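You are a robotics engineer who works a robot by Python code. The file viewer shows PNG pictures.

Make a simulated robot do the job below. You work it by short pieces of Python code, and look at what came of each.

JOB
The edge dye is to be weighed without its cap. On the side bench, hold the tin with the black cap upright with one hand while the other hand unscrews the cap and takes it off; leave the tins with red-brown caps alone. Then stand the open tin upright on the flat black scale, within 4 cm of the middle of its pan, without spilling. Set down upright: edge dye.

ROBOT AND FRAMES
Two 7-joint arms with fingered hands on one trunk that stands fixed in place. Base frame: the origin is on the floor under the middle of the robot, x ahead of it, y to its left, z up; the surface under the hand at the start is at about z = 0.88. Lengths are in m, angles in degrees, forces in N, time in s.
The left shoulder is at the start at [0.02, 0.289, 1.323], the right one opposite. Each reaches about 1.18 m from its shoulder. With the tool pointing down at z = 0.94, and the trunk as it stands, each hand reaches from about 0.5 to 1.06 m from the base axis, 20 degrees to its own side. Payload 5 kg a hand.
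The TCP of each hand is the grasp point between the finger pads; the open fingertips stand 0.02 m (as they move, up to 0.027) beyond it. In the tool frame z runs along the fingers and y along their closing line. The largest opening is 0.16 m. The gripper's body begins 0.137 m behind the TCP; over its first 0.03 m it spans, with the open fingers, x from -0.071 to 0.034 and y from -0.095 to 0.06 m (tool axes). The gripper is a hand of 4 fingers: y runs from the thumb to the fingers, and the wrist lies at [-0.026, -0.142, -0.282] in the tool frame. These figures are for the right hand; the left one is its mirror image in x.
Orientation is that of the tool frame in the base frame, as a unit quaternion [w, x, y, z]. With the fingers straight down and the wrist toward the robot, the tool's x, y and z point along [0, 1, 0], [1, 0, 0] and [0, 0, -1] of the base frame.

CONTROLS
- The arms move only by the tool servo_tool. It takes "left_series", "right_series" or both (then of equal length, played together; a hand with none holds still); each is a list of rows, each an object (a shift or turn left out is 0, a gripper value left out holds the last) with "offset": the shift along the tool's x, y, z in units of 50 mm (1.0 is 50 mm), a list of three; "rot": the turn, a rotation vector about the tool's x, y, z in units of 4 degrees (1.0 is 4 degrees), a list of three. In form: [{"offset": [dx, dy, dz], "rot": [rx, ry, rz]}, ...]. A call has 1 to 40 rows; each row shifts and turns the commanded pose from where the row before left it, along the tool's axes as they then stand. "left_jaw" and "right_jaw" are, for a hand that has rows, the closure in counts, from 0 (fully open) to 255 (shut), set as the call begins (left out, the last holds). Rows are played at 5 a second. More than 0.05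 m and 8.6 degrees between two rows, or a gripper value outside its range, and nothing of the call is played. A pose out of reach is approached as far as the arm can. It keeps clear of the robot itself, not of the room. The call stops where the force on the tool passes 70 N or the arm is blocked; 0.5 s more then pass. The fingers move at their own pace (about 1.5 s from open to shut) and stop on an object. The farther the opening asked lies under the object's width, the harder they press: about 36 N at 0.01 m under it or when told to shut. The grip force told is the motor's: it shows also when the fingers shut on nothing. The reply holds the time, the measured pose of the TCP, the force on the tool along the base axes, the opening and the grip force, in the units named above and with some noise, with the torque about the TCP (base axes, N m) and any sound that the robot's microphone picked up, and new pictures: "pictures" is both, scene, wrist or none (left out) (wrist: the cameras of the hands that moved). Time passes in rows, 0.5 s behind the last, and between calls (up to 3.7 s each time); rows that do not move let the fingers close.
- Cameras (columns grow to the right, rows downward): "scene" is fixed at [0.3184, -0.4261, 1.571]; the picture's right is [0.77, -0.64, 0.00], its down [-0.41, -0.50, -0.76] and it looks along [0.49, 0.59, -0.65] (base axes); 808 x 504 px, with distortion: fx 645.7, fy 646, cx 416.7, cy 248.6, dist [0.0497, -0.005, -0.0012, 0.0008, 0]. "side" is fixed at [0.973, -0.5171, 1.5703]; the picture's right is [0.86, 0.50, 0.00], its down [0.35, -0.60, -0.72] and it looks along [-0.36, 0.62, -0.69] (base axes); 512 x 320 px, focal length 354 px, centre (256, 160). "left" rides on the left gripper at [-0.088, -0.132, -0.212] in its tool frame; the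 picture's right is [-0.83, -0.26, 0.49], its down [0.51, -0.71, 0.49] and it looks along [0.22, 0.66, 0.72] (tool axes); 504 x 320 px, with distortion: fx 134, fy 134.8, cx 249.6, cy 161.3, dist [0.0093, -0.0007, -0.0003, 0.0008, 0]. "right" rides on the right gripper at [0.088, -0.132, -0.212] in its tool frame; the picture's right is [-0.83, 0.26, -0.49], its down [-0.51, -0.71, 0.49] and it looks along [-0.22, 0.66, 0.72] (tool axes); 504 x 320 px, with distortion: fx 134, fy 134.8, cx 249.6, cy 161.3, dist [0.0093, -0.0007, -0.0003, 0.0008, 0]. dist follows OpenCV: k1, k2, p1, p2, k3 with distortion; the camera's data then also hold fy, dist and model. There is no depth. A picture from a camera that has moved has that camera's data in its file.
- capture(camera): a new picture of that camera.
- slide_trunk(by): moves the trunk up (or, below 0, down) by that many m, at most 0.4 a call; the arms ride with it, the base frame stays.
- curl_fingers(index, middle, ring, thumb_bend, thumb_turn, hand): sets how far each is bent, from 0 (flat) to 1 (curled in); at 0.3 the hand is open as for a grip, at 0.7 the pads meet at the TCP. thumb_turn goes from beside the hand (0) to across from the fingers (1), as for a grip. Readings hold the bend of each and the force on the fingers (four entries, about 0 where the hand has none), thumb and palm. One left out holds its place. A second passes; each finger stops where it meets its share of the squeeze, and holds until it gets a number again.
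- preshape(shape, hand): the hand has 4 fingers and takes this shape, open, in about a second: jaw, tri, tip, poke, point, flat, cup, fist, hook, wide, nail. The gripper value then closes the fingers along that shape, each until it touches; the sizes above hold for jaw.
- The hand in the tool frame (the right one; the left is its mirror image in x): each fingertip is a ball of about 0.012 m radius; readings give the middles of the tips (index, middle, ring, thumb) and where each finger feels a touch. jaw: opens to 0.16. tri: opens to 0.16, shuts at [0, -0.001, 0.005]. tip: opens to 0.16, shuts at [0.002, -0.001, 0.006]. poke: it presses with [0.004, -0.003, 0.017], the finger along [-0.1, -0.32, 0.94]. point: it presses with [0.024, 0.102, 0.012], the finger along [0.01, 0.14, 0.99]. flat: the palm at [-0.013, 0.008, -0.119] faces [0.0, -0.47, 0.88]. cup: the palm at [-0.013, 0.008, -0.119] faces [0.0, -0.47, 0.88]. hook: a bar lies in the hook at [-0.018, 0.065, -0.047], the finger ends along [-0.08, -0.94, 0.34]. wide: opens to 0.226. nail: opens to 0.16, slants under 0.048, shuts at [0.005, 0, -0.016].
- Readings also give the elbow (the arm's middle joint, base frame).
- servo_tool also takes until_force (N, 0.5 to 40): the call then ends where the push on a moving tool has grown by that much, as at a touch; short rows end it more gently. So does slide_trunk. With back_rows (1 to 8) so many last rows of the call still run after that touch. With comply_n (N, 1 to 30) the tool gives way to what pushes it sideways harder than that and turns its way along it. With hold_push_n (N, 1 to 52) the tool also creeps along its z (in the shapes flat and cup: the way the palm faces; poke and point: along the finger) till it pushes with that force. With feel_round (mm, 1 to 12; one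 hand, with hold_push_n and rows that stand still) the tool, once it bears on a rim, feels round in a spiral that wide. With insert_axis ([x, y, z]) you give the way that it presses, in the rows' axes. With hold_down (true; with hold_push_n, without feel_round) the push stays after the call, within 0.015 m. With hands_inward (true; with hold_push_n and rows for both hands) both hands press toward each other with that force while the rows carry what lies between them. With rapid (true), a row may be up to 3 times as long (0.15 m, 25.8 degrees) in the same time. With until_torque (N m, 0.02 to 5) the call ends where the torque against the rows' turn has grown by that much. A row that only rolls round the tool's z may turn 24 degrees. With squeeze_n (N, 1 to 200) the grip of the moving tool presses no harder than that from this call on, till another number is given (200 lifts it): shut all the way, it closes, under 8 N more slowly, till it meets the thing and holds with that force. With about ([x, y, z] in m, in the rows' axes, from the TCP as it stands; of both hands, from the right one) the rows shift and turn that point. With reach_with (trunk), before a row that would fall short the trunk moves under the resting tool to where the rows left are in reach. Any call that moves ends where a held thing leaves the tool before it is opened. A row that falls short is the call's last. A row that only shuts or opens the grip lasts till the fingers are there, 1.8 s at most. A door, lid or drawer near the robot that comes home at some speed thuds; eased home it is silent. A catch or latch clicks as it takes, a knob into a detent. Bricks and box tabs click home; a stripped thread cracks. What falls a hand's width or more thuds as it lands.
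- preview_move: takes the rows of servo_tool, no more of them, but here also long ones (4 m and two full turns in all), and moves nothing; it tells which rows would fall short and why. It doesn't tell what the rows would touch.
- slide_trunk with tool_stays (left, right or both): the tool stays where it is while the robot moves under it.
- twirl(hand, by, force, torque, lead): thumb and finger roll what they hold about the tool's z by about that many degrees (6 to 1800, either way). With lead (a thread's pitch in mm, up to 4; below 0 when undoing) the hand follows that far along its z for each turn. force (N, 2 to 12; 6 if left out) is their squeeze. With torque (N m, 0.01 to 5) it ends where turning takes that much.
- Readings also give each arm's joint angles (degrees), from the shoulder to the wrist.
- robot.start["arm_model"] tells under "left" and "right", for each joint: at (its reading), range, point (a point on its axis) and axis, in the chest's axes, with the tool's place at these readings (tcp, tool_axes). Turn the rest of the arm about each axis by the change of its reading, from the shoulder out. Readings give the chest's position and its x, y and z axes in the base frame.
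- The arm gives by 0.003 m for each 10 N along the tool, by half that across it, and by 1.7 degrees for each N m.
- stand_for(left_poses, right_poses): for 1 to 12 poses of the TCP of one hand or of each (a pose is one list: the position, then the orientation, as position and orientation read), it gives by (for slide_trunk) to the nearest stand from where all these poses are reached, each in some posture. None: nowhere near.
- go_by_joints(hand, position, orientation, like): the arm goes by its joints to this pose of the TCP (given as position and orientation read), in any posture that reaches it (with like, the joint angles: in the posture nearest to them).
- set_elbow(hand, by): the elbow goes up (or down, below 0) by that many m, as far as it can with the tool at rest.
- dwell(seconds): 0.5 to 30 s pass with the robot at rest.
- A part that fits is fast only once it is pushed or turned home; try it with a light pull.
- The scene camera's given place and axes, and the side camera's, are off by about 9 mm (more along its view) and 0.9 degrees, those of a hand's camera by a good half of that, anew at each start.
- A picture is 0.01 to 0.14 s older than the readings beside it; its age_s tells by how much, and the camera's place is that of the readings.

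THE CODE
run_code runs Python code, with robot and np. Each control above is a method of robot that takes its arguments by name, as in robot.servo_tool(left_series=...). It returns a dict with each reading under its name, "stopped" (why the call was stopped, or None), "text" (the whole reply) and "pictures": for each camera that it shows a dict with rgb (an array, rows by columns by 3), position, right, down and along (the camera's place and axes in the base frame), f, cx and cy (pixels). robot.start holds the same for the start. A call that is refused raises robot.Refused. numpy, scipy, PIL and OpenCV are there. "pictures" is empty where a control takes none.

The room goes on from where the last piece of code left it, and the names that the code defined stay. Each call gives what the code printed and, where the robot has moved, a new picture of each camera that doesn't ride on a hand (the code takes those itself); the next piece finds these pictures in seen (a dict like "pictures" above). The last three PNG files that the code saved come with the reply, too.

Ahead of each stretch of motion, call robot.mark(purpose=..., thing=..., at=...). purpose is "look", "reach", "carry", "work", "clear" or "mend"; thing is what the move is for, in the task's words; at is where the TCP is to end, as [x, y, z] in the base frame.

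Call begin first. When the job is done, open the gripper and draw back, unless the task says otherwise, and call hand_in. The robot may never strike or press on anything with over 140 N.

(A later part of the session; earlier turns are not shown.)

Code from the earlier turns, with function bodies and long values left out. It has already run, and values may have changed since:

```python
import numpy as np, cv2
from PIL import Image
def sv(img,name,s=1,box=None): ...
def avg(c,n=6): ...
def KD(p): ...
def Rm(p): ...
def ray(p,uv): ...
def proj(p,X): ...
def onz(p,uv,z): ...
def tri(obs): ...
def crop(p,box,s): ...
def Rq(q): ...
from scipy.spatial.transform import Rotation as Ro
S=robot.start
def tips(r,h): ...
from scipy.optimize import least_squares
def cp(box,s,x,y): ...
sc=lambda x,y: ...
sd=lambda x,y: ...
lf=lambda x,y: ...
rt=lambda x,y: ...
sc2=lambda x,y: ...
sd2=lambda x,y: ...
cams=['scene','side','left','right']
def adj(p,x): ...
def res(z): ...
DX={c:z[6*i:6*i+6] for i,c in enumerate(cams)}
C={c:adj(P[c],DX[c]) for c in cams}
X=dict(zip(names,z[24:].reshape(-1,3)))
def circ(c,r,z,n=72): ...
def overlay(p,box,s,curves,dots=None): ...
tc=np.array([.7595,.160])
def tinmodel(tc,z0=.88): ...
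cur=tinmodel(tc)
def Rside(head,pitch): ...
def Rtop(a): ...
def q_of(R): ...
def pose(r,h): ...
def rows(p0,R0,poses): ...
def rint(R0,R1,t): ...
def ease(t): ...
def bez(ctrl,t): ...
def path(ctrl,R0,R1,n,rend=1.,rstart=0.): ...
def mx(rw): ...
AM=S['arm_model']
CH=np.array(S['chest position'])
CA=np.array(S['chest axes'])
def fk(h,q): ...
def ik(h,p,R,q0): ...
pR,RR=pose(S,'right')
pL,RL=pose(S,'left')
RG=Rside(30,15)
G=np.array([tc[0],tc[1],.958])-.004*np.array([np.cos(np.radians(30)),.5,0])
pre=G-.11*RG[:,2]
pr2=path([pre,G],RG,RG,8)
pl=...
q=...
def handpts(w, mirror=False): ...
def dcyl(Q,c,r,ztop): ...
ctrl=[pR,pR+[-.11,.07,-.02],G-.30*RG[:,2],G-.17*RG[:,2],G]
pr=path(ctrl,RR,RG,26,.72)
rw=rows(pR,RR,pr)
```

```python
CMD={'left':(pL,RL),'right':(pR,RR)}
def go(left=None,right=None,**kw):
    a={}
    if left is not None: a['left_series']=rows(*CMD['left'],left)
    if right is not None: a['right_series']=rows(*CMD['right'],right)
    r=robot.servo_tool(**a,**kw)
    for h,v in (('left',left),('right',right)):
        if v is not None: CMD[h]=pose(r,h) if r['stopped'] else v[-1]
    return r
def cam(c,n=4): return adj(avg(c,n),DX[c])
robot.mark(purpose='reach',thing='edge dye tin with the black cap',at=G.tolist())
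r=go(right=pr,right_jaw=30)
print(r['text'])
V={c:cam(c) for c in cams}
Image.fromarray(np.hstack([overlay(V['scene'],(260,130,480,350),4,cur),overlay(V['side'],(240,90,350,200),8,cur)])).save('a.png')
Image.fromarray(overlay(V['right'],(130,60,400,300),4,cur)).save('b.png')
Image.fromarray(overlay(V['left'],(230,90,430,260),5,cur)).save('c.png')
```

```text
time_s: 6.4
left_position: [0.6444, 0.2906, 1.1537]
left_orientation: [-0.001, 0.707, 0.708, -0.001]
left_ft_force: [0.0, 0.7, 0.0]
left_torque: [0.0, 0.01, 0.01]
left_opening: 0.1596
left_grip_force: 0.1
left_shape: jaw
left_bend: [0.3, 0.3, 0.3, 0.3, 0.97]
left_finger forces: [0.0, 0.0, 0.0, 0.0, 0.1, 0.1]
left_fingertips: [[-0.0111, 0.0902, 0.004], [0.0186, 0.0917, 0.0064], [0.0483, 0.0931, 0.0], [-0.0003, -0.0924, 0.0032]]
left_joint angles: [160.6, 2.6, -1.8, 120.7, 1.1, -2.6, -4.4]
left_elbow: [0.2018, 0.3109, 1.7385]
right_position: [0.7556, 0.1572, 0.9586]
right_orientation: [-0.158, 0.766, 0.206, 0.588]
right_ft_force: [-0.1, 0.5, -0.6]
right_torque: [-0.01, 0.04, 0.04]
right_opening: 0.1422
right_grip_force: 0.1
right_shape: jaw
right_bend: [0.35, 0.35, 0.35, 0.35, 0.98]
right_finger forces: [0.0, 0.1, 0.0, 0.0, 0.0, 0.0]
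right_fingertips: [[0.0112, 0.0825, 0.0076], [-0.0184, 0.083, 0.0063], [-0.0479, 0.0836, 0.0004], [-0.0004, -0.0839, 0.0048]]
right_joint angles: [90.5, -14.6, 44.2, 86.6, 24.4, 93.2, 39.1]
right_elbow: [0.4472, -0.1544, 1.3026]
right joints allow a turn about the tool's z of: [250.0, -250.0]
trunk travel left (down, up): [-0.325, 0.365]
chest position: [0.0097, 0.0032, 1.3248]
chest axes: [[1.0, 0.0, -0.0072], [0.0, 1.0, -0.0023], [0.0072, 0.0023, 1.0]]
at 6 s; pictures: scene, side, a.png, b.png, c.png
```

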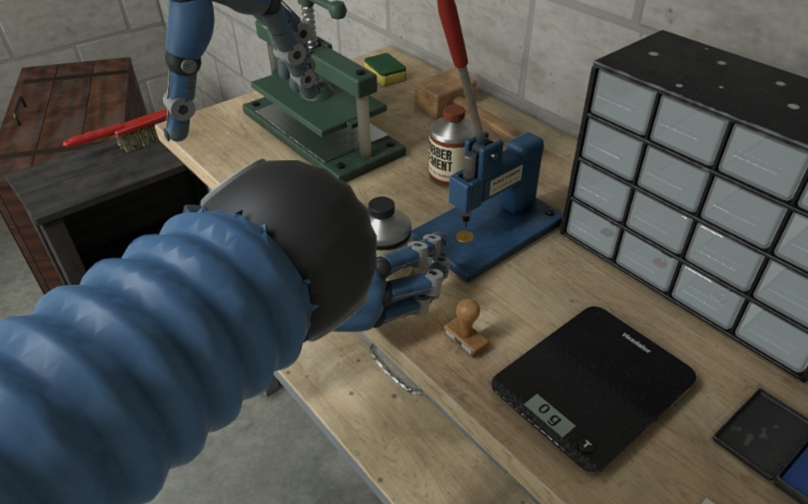

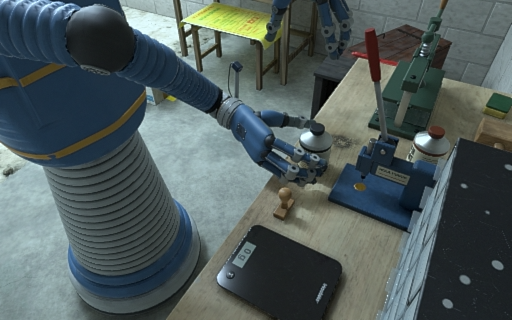

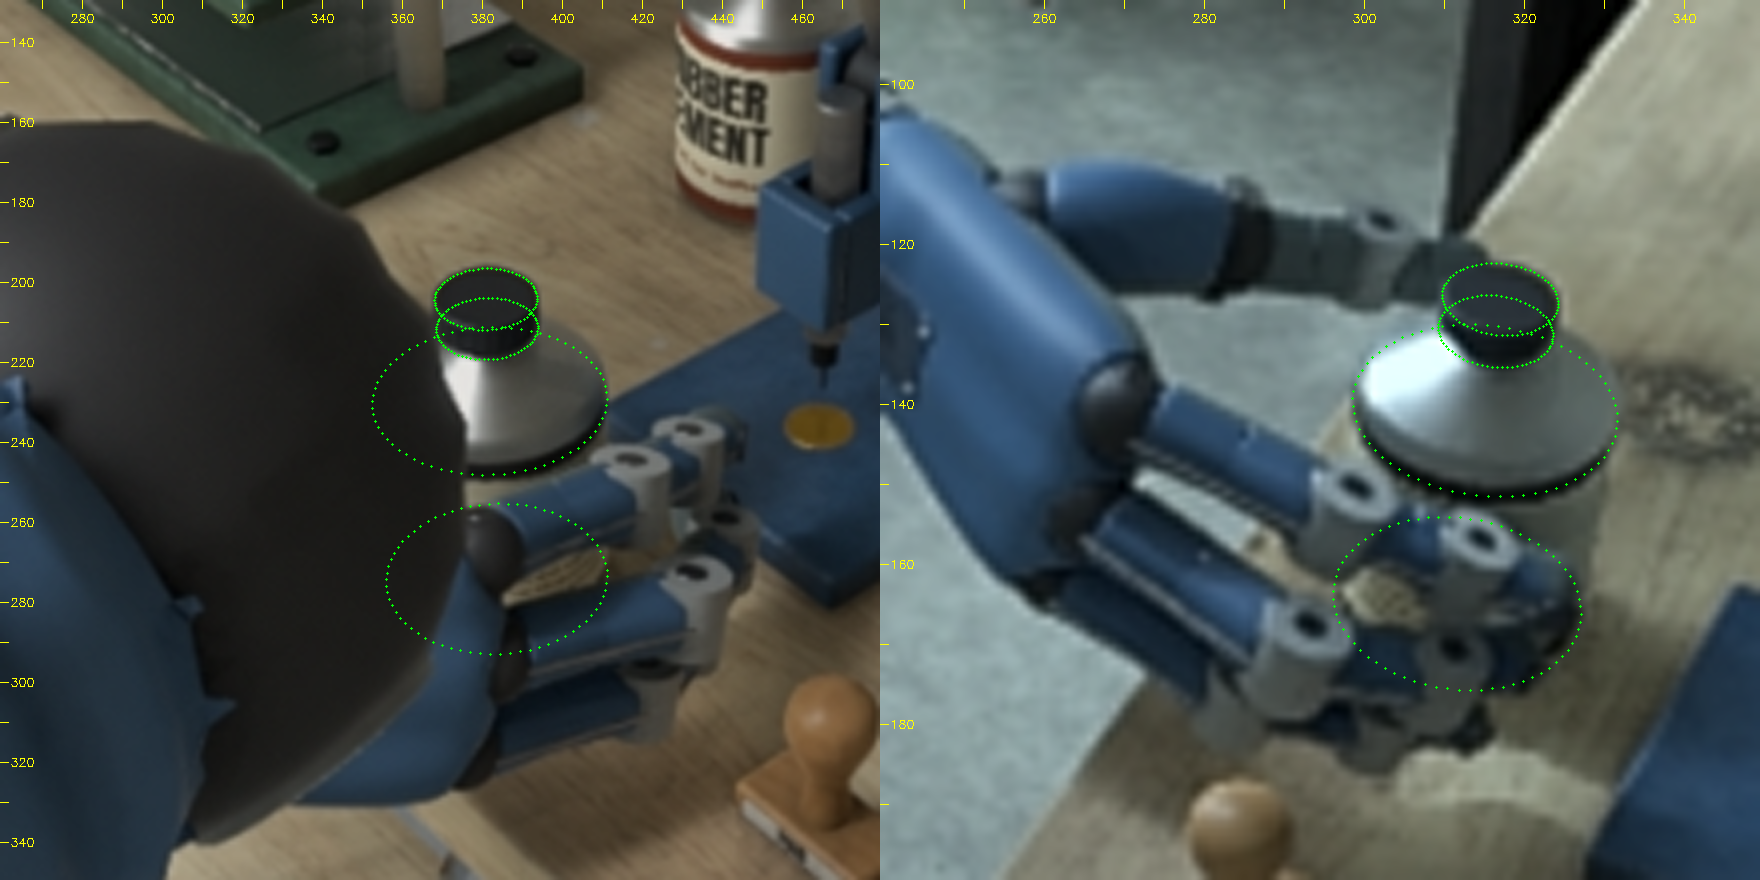

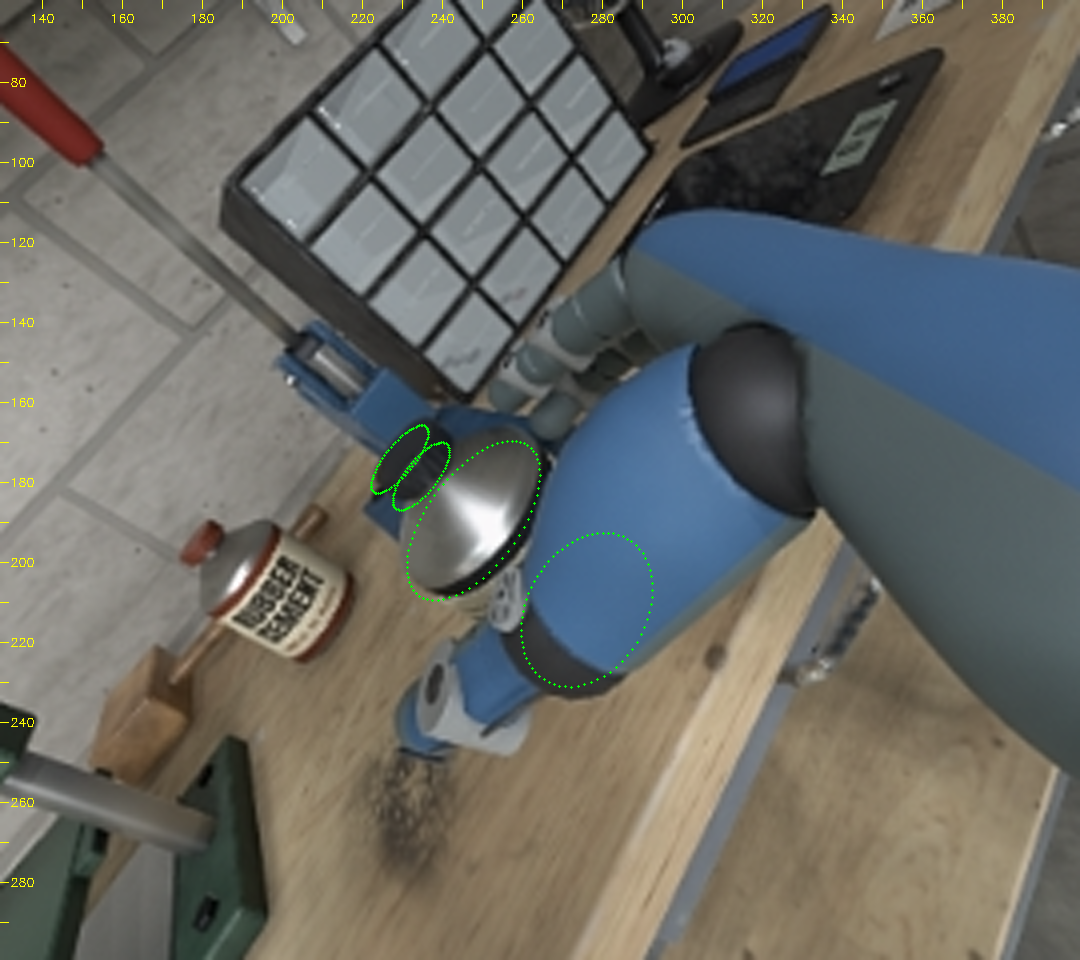

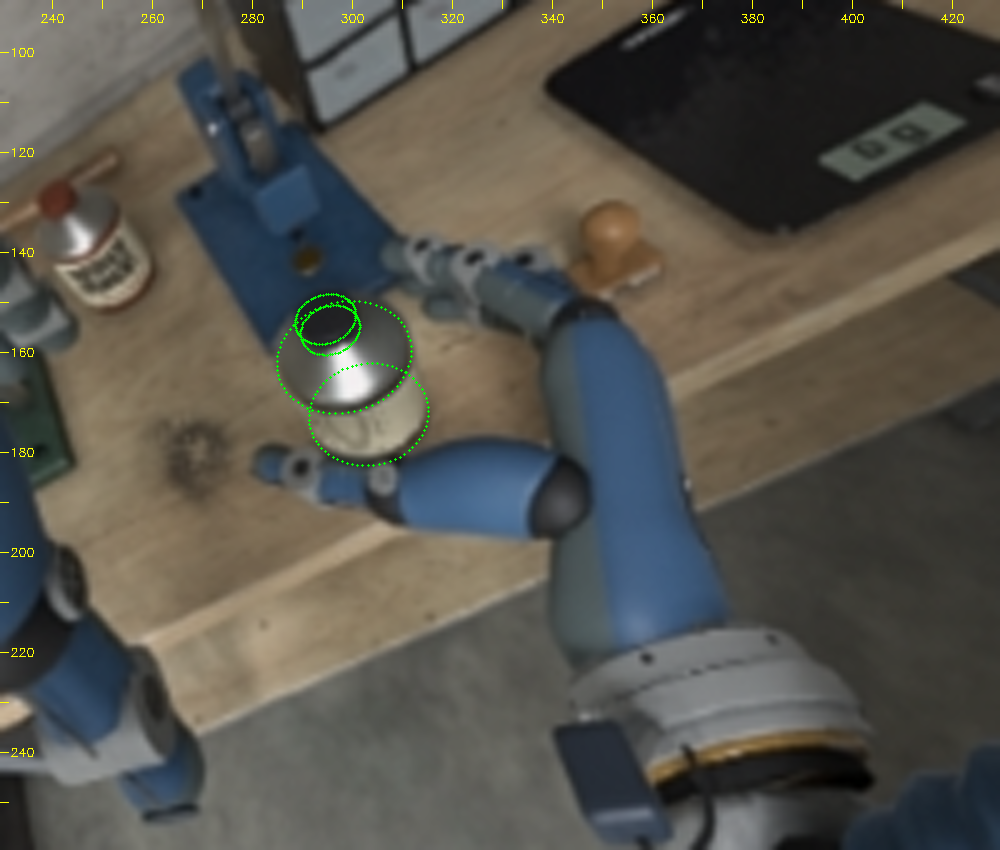

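```python
hd=np.array([np.cos(np.radians(30)),.5,0]); G2=G+.007*hd
robot.mark(purpose='reach',thing='edge dye tin with the black cap',at=G2.tolist())
r=go(right=[(G+.004*hd,RG),(G2,RG)]+[(G2,RG)]*5,right_jaw=255)
print('\n'.join(l for l in r['text'].split('\n') if not l.startswith('left')))
V={c:cam(c) for c in cams}
Image.fromarray(np.hstack([overlay(V['scene'],(350,170,460,280),8,cur),overlay(V['side'],(240,90,350,200),8,cur)])).save('a.png')
Image.fromarray(np.hstack([overlay(V['right'],(200,140,310,260),7,cur),overlay(V['left'],(260,110,370,230),7,cur)])).save('b.png')
```

```text
time_s: 8.4
right_position: [0.7621, 0.1607, 0.9574]
right_orientation: [-0.159, 0.765, 0.206, 0.589]
right_ft_force: [-0.5, 0.0, 0.1]
right_mean force: [0.06, 0.25, 0.23]
right_torque: [-0.02, 0.0, -0.03]
right_opening: 0.0973
right_grip_force: 0.1
right_shape: jaw
right_bend: [0.43, 0.49, 0.5, 0.45, 0.99]
right_finger forces: [0.0, 0.2, 0.0, 0.0, 0.1, 0.0]
right_fingertips: [[0.01, 0.0644, 0.007], [-0.0192, 0.0526, 0.0058], [-0.0486, 0.054, -0.0006], [0.0003, -0.0623, 0.004]]
right_joint angles: [89.8, -14.0, 45.4, 85.4, 23.3, 92.8, 37.6]
right_elbow: [0.4468, -0.1588, 1.2995]
right joints allow a turn about the tool's z of: [250.0, -250.0]
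trunk travel left (down, up): [-0.325, 0.365]
chest position: [0.0101, 0.0038, 1.3232]
chest axes: [[1.0, 0.0, -0.0072], [0.0, 1.0, -0.0023], [0.0072, 0.0023, 1.0]]
at 9 s; pictures: scene, side, a.png, b.png
```

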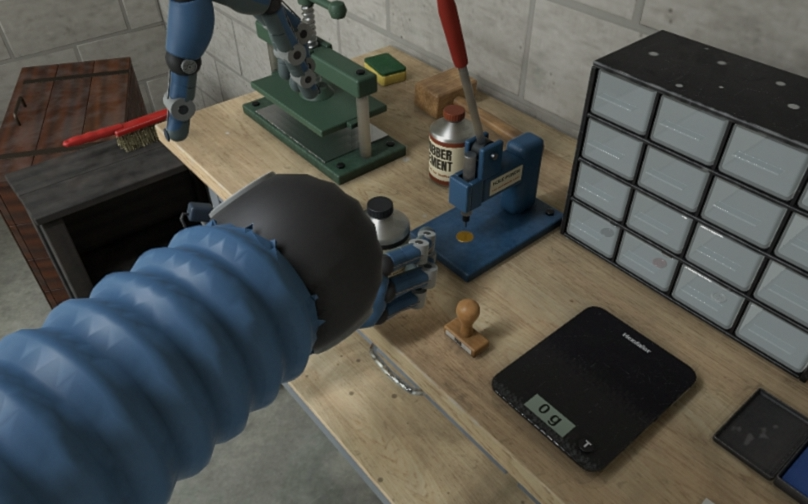

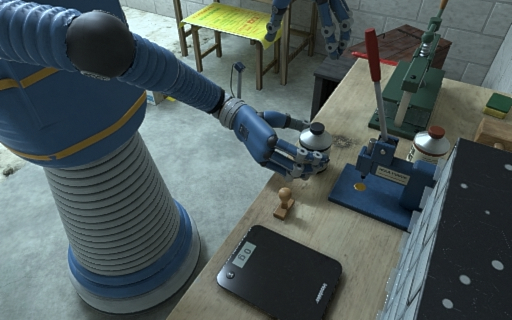

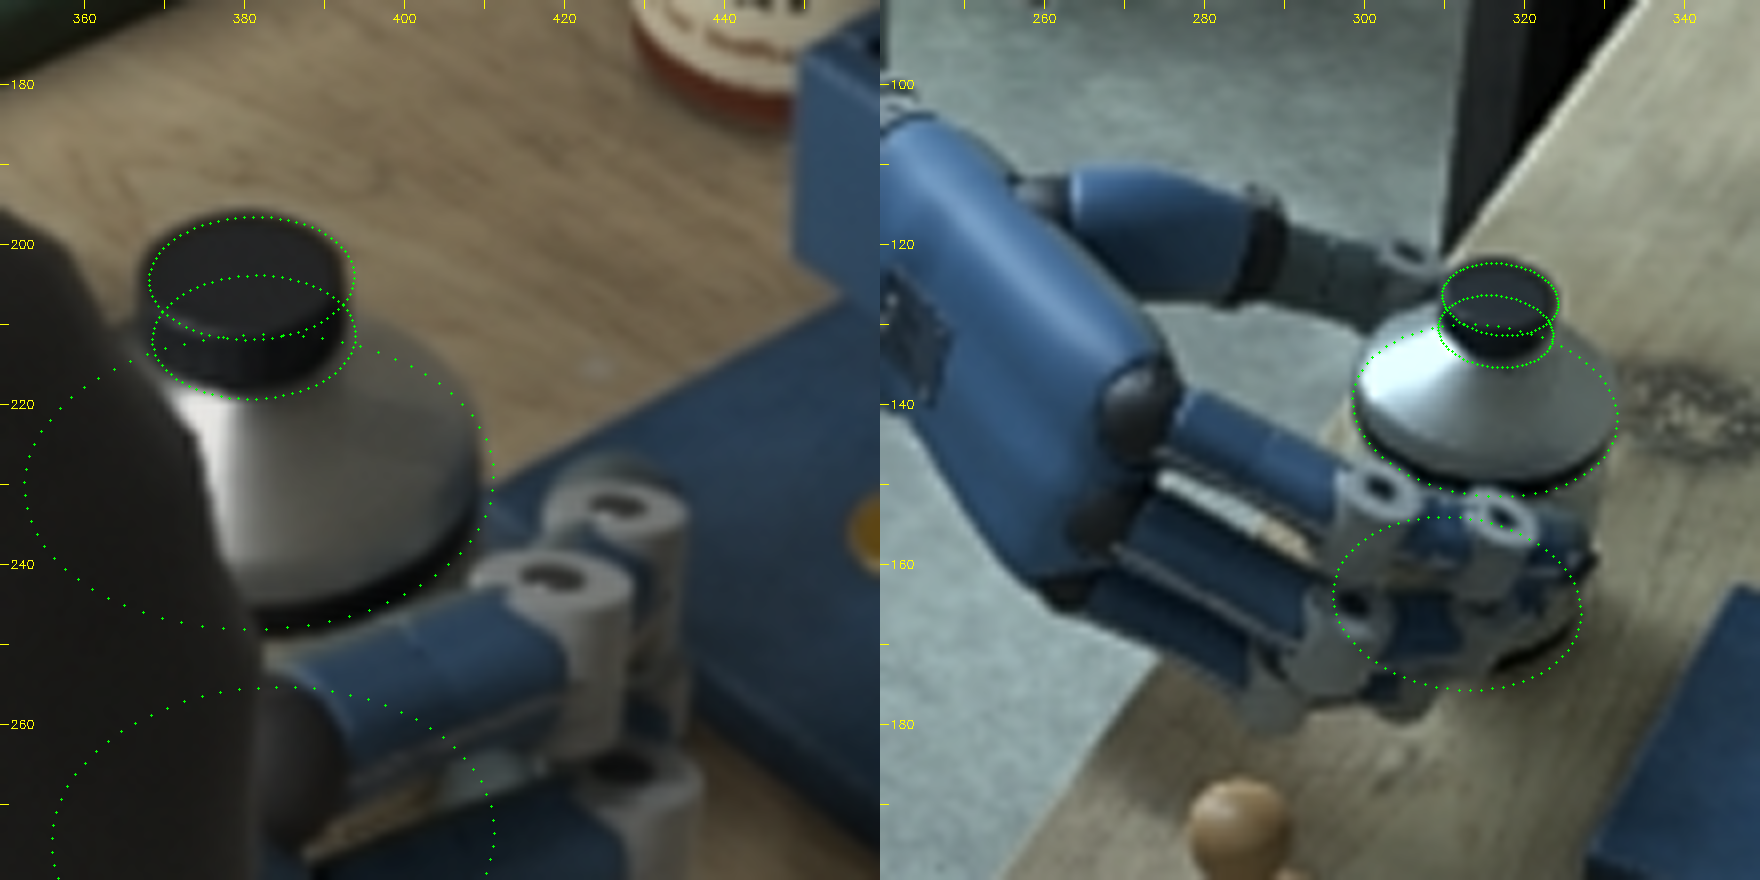

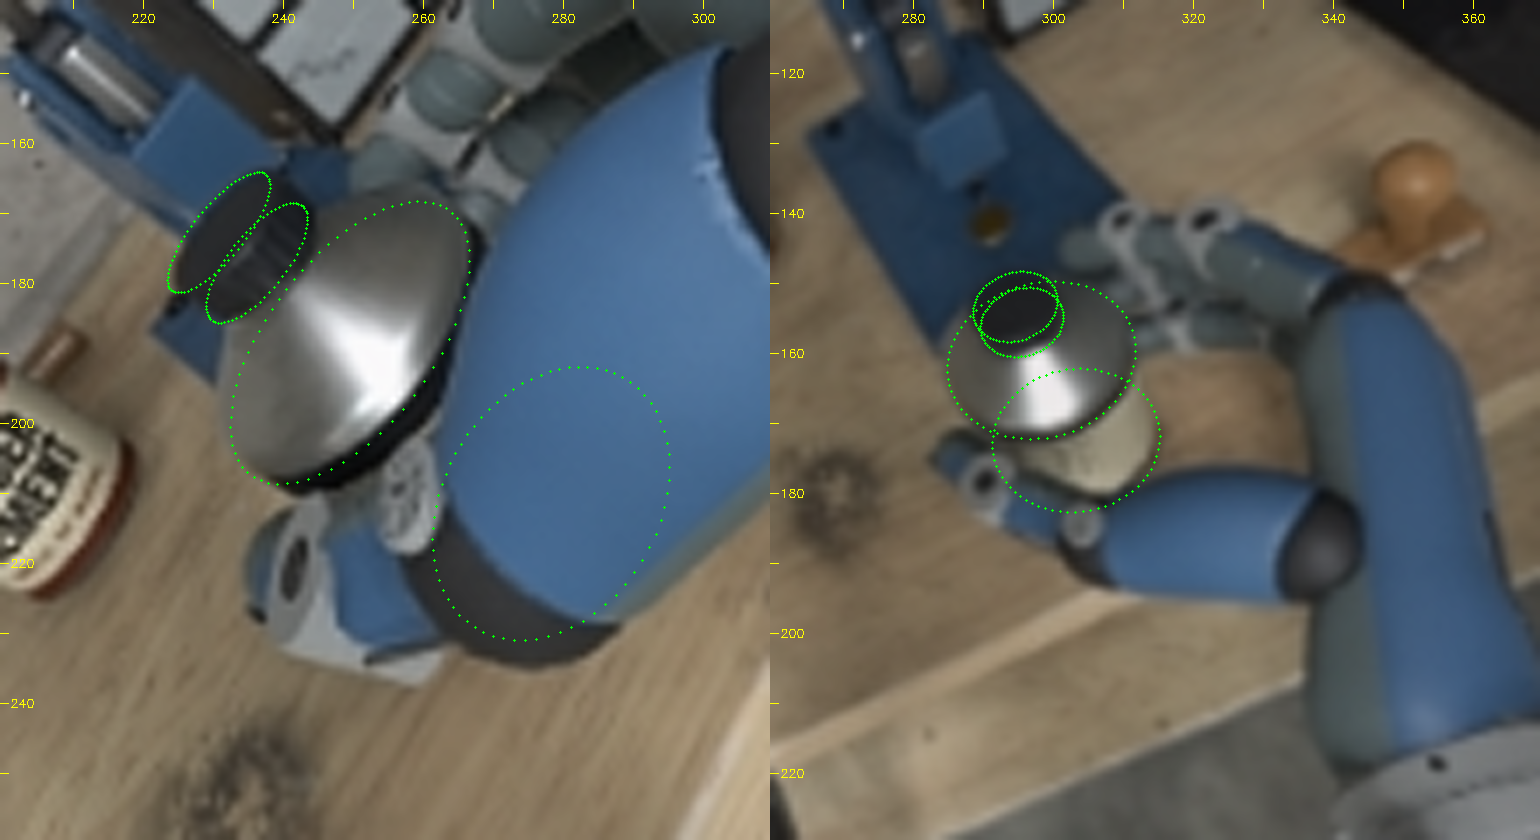

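```python
robot.mark(purpose='reach',thing='black cap',at=[.759,.162,1.014])
r=robot.preshape(shape='tip',hand='left')
print(r['text'])
V={c:cam(c) for c in cams}
Image.fromarray(np.hstack([overlay(V['scene'],(350,170,460,280),8,cur),overlay(V['side'],(240,90,350,200),8,cur)])).save('a.png')
Image.fromarray(np.hstack([overlay(V['right'],(200,140,310,260),7,cur),overlay(V['left'],(260,110,370,230),7,cur)])).save('b.png')
```

```text
time_s: 9.8
left_position: [0.6443, 0.2907, 1.154]
left_orientation: [-0.001, 0.706, 0.708, -0.001]
left_ft_force: [0.1, -0.1, 0.1]
left_torque: [0.02, -0.02, 0.01]
left_opening: 0.1601
left_grip_force: 0.0
left_shape: tip
left_bend: [0.3, 0.92, 0.92, 0.3, 0.97]
left_finger forces: [0.1, 0.1, 0.1, 0.0, 0.0, 0.1]
left_fingertips: [[-0.0009, 0.0914, 0.0038], [0.0166, -0.0052, -0.07], [0.0454, -0.0117, -0.0802], [-0.0003, -0.0924, 0.0032]]
left_joint angles: [161.0, 2.5, -1.9, 120.6, 2.0, -3.0, -5.1]
left_elbow: [0.1965, 0.3086, 1.7336]
right_position: [0.7621, 0.1614, 0.9575]
right_orientation: [-0.158, 0.766, 0.206, 0.588]
right_ft_force: [-0.6, -0.6, -0.9]
right_torque: [-0.05, 0.0, 0.0]
right_opening: 0.081
right_grip_force: 0.1
right_shape: jaw
right_bend: [0.52, 0.5, 0.52, 0.48, 1.0]
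right_finger forces: [0.2, 0.0, 0.4, 0.0, 0.0, 0.0]
right_fingertips: [[0.0113, 0.0482, 0.0068], [-0.0192, 0.0525, 0.0061], [-0.0488, 0.0487, 0.0004], [-0.0003, -0.0569, 0.005]]
right_touch: [-, -, [-0.0473, 0.0376, 0.0018], -]
right_joint angles: [89.8, -14.1, 45.4, 85.4, 23.3, 92.8, 37.5]
right_elbow: [0.4473, -0.1564, 1.2962]
trunk travel left (down, up): [-0.325, 0.365]
chest position: [0.0099, 0.0037, 1.3232]
chest axes: [[1.0, 0.0, -0.0071], [0.0, 1.0, -0.0023], [0.0071, 0.0023, 1.0]]
at 10 s; pictures: scene, side, a.png, b.png
```

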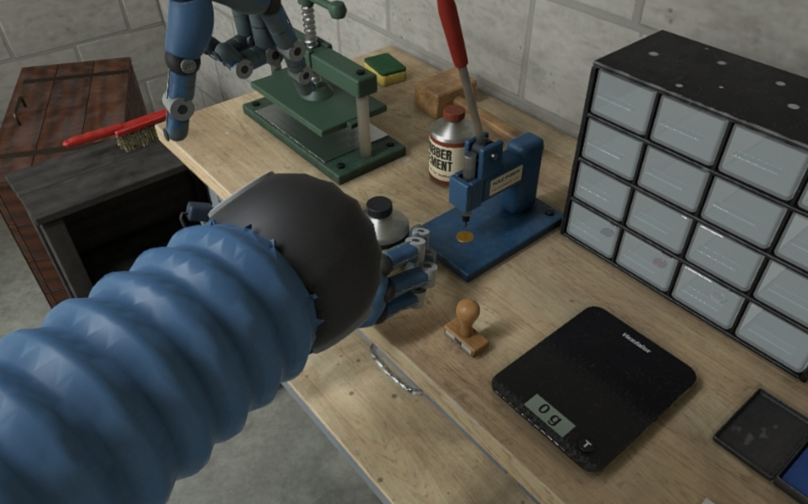

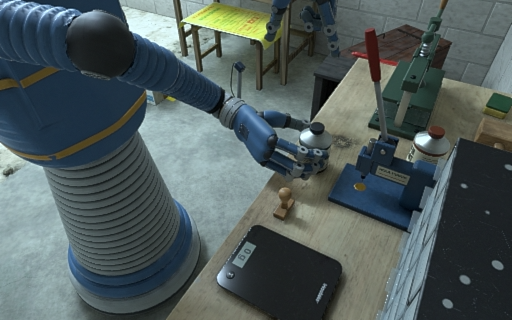

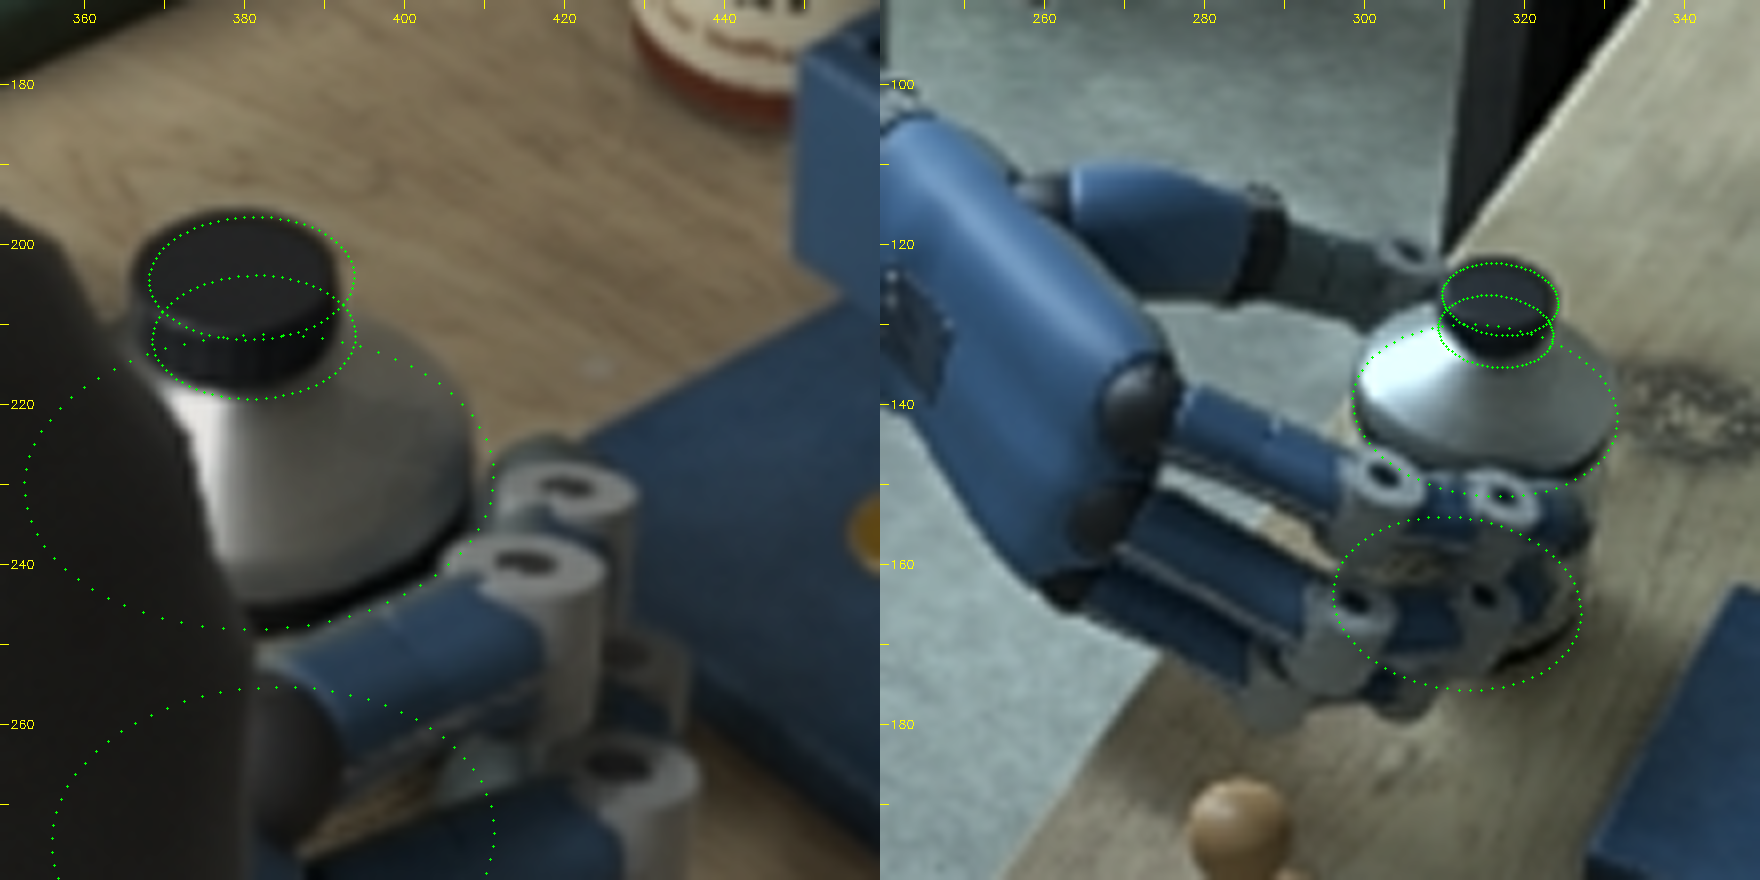

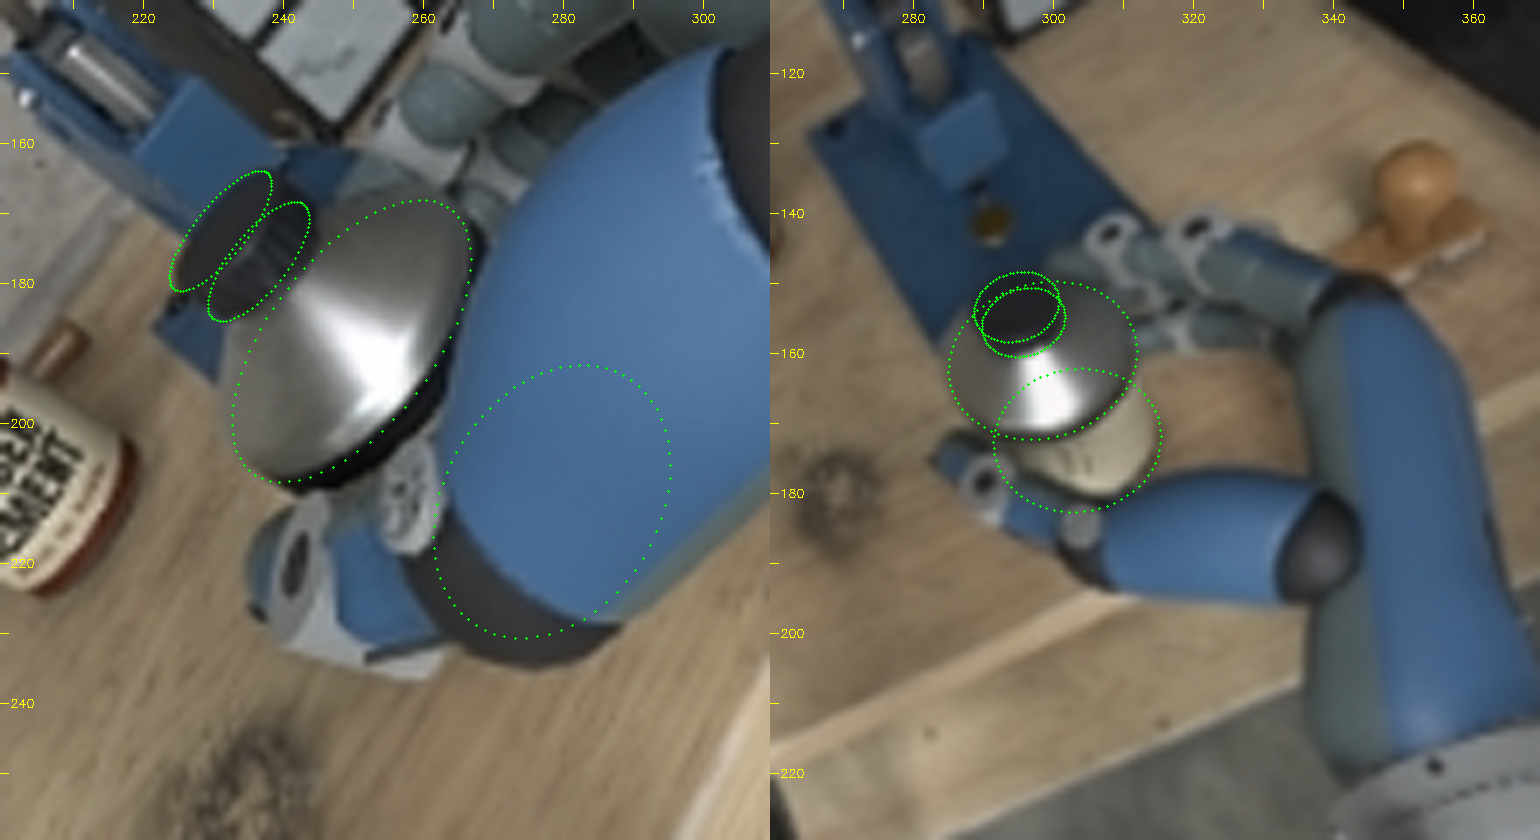

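```python
lever=np.array([X['levt']+(X['levb']-X['levt'])*t for t in np.linspace(0,2.5,60)])
def dbox(Q,lo,hi): return np.linalg.norm(np.maximum(np.maximum(np.array(lo)-Q,Q-np.array(hi)),0),axis=1).min()
def leverclear(p,R):
    Q=(lever-p)@R
    d1=dbox(Q,[-.039,-.095,-.167],[.08,.075,-.03]); d2=dbox(Q,[-.039,-.14,-.21],[.08,.03,-.167])
    d3=np.linalg.norm(Q-[.026,-.142,-.282],axis=1).min()-.07; d4=np.linalg.norm(Q-[-.088,-.132,-.212],axis=1).min()-.03
    return min(d1,d2,d3,d4)-.012
a0=90
H=np.array([.758,.163,1.045])
pl=path([CMD['left'][0],[.68,.25,1.11],[.745,.175,1.065],H],CMD['left'][1],Rtop(a0),20,.95)
print([round(leverclear(p,R),3) for p,R in pl]); print(mx(rows(*CMD['left'],pl)))
print([(a,round(leverclear(np.array([.758,.163,1.014]),Rtop(a)),3)) for a in range(90,271,15)])
print([(a,round(leverclear(np.array([.758,.163,1.06]),Rtop(a)),3)) for a in range(90,271,15)])
print(robot.preview_move(left_series=rows(*CMD['left'],pl))['text'])
```

```text
[np.float64(0.159), np.float64(0.155), np.float64(0.149), np.float64(0.141), np.float64(0.132), np.float64(0.122), np.float64(0.113), np.float64(0.103), np.float64(0.089), np.float64(0.071), np.float64(0.05), np.float64(0.029), np.float64(0.014), np.float64(0.011), np.float64(0.015), np.float64(0.011), np.float64(0.006), np.float64(0.005), np.float64(0.004), np.float64(0.004)]
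(np.float64(0.01854936608028461), np.float64(7.438838089371276))
[(90, np.float64(0.014)), (105, np.float64(0.017)), (120, np.float64(0.004)), (135, np.float64(0.021)), (150, np.float64(0.033)), (165, np.float64(0.037)), (180, np.float64(0.033)), (195, np.float64(0.028)), (210, np.float64(0.038)), (225, np.float64(0.05)), (240, np.float64(0.056)), (255, np.float64(0.058)), (270, np.float64(0.053))]
[(90, np.float64(-0.001)), (105, np.float64(0.002)), (120, np.float64(-0.006)), (135, np.float64(0.011)), (150, np.float64(0.02)), (165, np.float64(0.023)), (180, np.float64(0.018)), (195, np.float64(0.015)), (210, np.float64(0.03)), (225, np.float64(0.037)), (240, np.float64(0.043)), (255, np.float64(0.043)), (270, np.float64(0.037))]
every row is in reach
left fingertips at the last pose, as now bent (base frame): [[0.755, 0.07, 1.043], [0.772, 0.168, 1.118], [0.801, 0.174, 1.127], [0.756, 0.255, 1.044]]
at 10 s; pictures: scene, side
```

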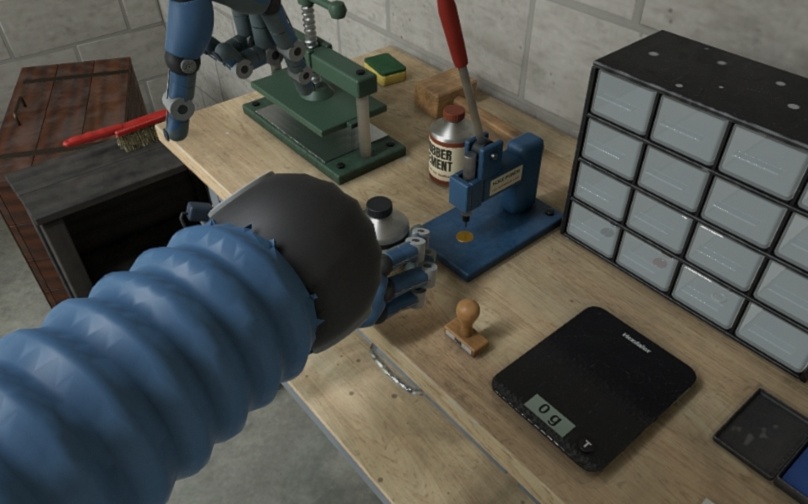

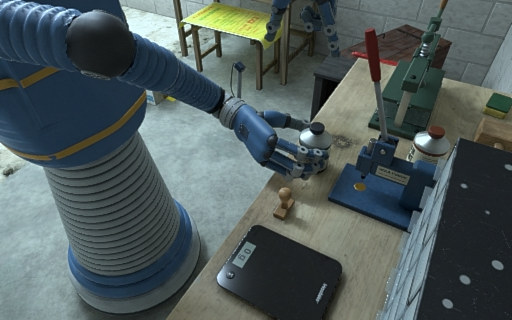

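```python
a0=138
H=np.array([.758,.163,1.042])
pl=path([CMD['left'][0],[.69,.24,1.11],[.752,.169,1.07],H],CMD['left'][1],Rtop(a0),14,.9)
print(np.round([leverclear(p,R) for p,R in pl],3),mx(rows(*CMD['left'],pl)))
robot.mark(purpose='reach',thing='black cap',at=[.758,.163,1.014])
r=go(left=pl,left_jaw=150)
print(r['text'])
V={c:cam(c) for c in cams}
Image.fromarray(np.hstack([overlay(V['scene'],(330,150,440,260),8,cur),overlay(V['side'],(260,80,370,190),8,cur)])).save('a.png')
Image.fromarray(np.hstack([overlay(V['right'],(180,120,290,240),7,cur),overlay(V['left'],(200,130,310,250),7,cur)])).save('b.png')
```

```text
[0.158 0.149 0.136 0.118 0.098 0.081 0.067 0.053 0.04  0.029 0.022 0.018
 0.018 0.017] (np.float64(0.02642489461257356), np.float64(5.226037910922704))
time_s: 13.9
left_position: [0.7552, 0.162, 1.0456]
left_orientation: [0.002, 0.914, 0.405, 0.002]
left_ft_force: [0.6, 0.1, 0.0]
left_torque: [0.0, -0.01, 0.0]
left_opening: 0.0621
left_grip_force: 0.1
left_shape: tip
left_bend: [0.53, 0.93, 0.95, 0.56, 1.0]
left_finger forces: [0.0, 0.0, 0.0, 0.1, 0.0, 0.0]
left_fingertips: [[0.0001, 0.0449, 0.0065], [0.0155, -0.0059, -0.0742], [0.0449, -0.011, -0.0874], [-0.0004, -0.0475, 0.0053]]
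left_joint angles: [131.1, 20.5, 24.1, 94.3, -18.0, -14.4, -32.0]
left_elbow: [0.3588, 0.4338, 1.5775]
right_position: [0.7624, 0.1615, 0.9573]
right_orientation: [-0.158, 0.766, 0.207, 0.588]
right_ft_force: [-1.1, 1.2, -0.6]
right_torque: [-0.07, 0.02, -0.02]
right_opening: 0.0708
right_grip_force: 35.9
right_shape: jaw
right_bend: [0.53, 0.52, 0.53, 0.53, 1.0]
right_finger forces: [21.3, 9.7, 4.7, 0.0, 36.5, 0.1]
right_fingertips: [[0.0114, 0.0452, 0.0059], [-0.0198, 0.0484, 0.0057], [-0.0483, 0.0469, -0.0006], [0.0004, -0.0533, 0.0046]]
right_touch: [[0.0106, 0.0362, 0.0039], [-0.0195, 0.0378, 0.0034], [-0.0476, 0.0378, 0.0024], [-0.0001, -0.043, 0.0036]]
right_joint angles: [89.8, -14.1, 45.4, 85.6, 23.3, 93.0, 37.5]
right_elbow: [0.4473, -0.1564, 1.2962]
left joints allow a turn about the tool's z of: [90.0, -50.0]
trunk travel left (down, up): [-0.325, 0.365]
chest position: [0.0112, 0.0024, 1.322]
chest axes: [[1.0, 0.0, -0.0083], [0.0, 1.0, -0.0025], [0.0083, 0.0025, 1.0]]
at 14 s; pictures: scene, side, a.png, b.png
```

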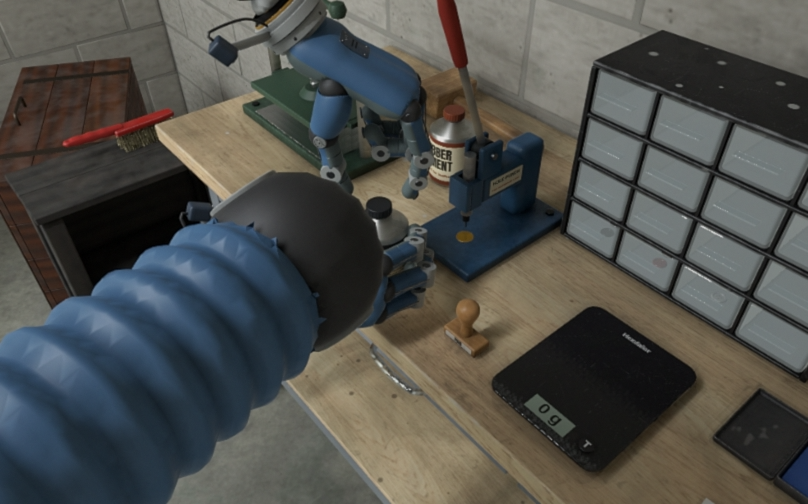

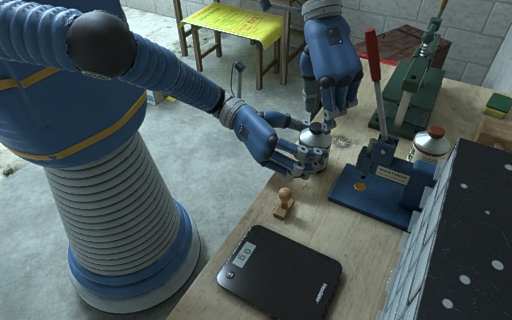

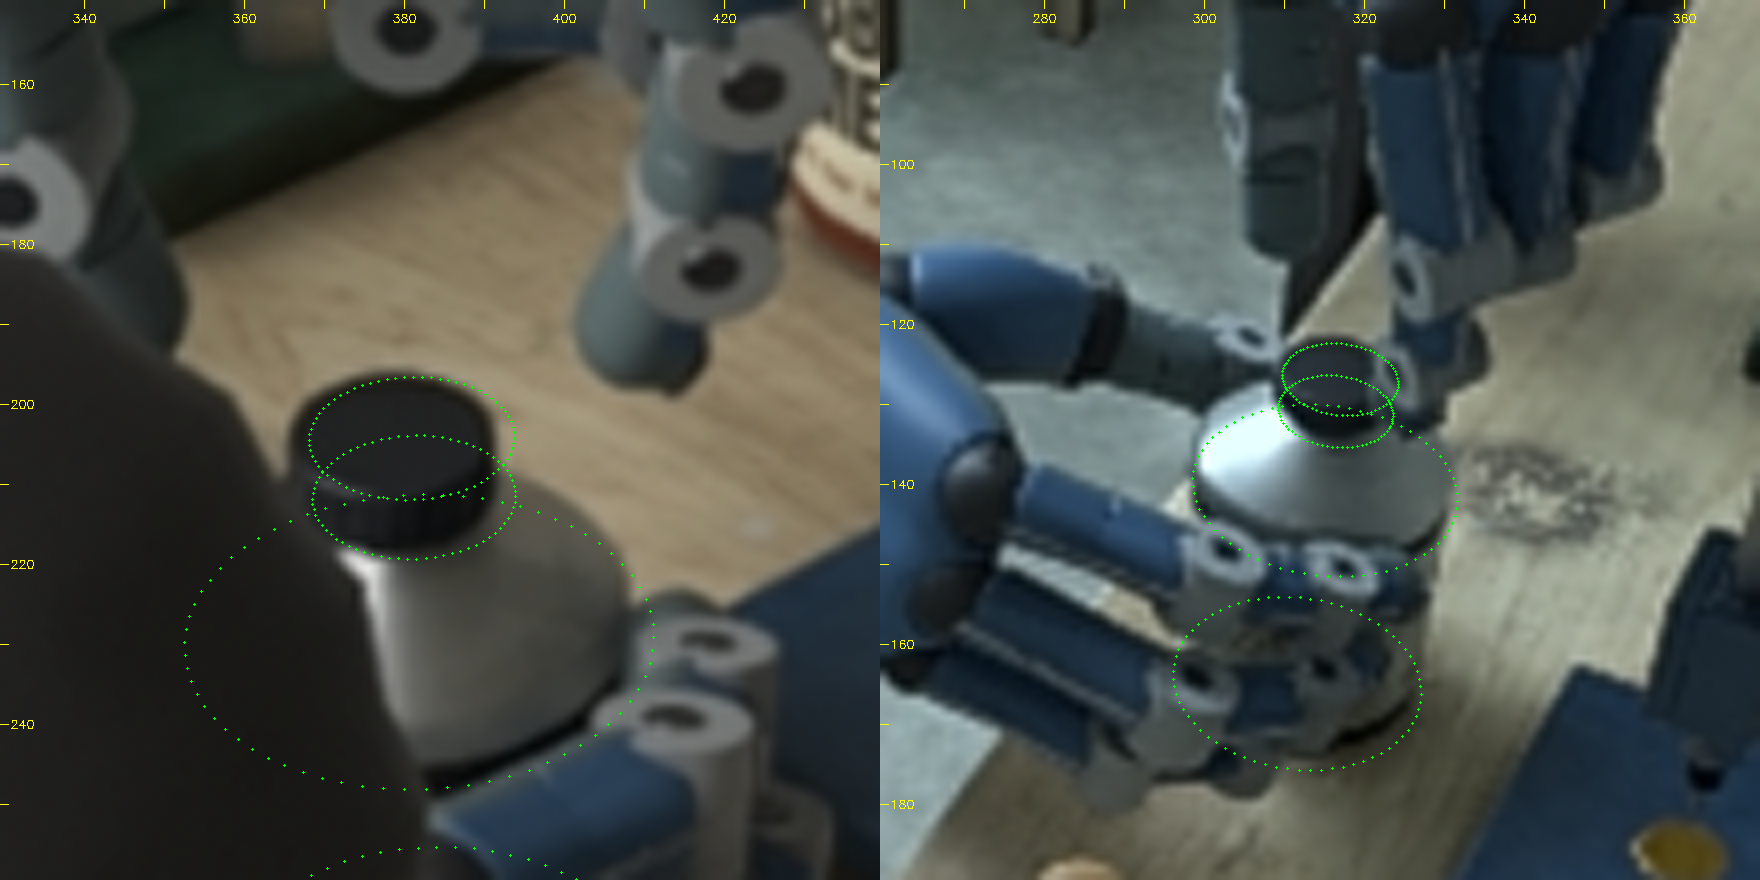

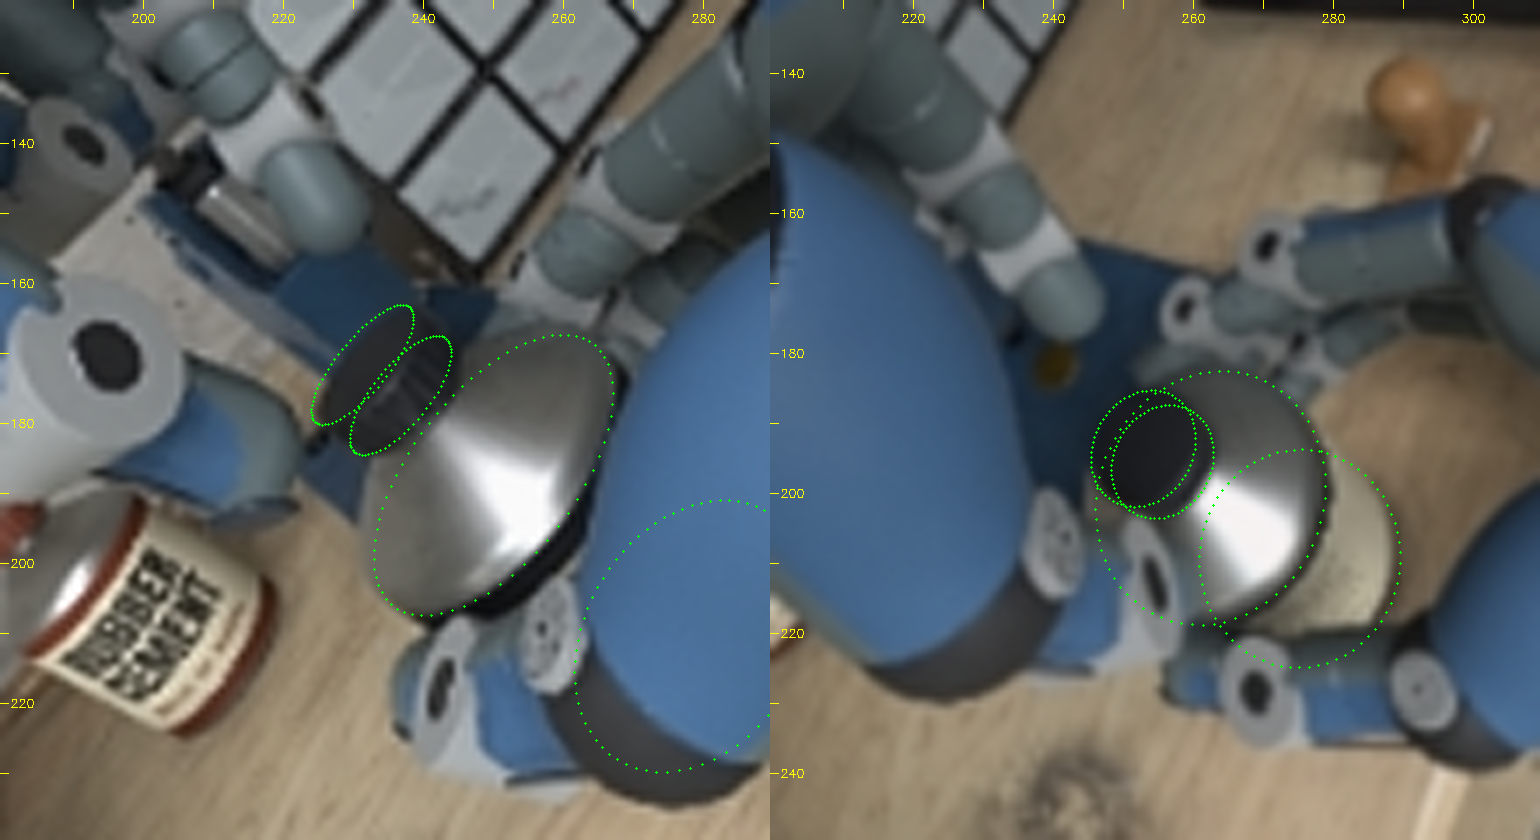

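```python
rr=robot.capture(camera='left'); print(rr['text'])
obs=dict(scene=(378.7,203.5),side=(316.7,126.3),right=(231.0,171.8),left=(252.4,194.4))
for c,uv in obs.items(): print(c,onz(V[c],uv,1.015))
print(tri([(V[c],uv) for c,uv in obs.items()]))
tc2=np.array([.7572,.1635])
def tinmodel(tc,z0=.88): return [circ(tc,.041,z0+.005),circ(tc,.0415,z0+.094),circ(tc,.0178,z0+.135),circ(tc,.0178,z0+.122)]
cur=tinmodel(tc2)
def sph(c,cam,r=.012):
    d=c-cam['position'];d/=np.linalg.norm(d);u=np.cross(d,[0,0,1]);u/=np.linalg.norm(u);v=np.cross(d,u);a=np.linspace(0,2*np.pi,40)
    return c+r*(np.outer(np.cos(a),u)+np.outer(np.sin(a),v))
T=tips(r,'left'); print(T)
ex=lambda c:cur+[sph(T[0],V[c]),sph(T[3],V[c])]
Image.fromarray(np.hstack([overlay(V['scene'],(330,150,440,260),8,ex('scene')),overlay(V['side'],(260,80,370,190),8,ex('side'))])).save('a.png')
Image.fromarray(np.hstack([overlay(V['right'],(180,120,290,240),7,ex('right')),overlay(V['left'],(200,130,310,250),7,ex('left'))])).save('b.png')
```

```text
taken
scene [0.758  0.1631 1.015 ]
side [0.7581 0.1616 1.015 ]
right [0.7587 0.1609 1.015 ]
left [0.7588 0.1622 1.015 ]
(array([0.7579, 0.1618, 1.0154]), [0.0008, 0.0005, 0.0008, 0.0007])
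[[0.7886 0.1319 1.0393]
 [0.7609 0.1776 1.1198]
 [0.7768 0.2028 1.133 ]
 [0.7198 0.1936 1.04  ]]
at 14 s; pictures: a.png, b.png
```

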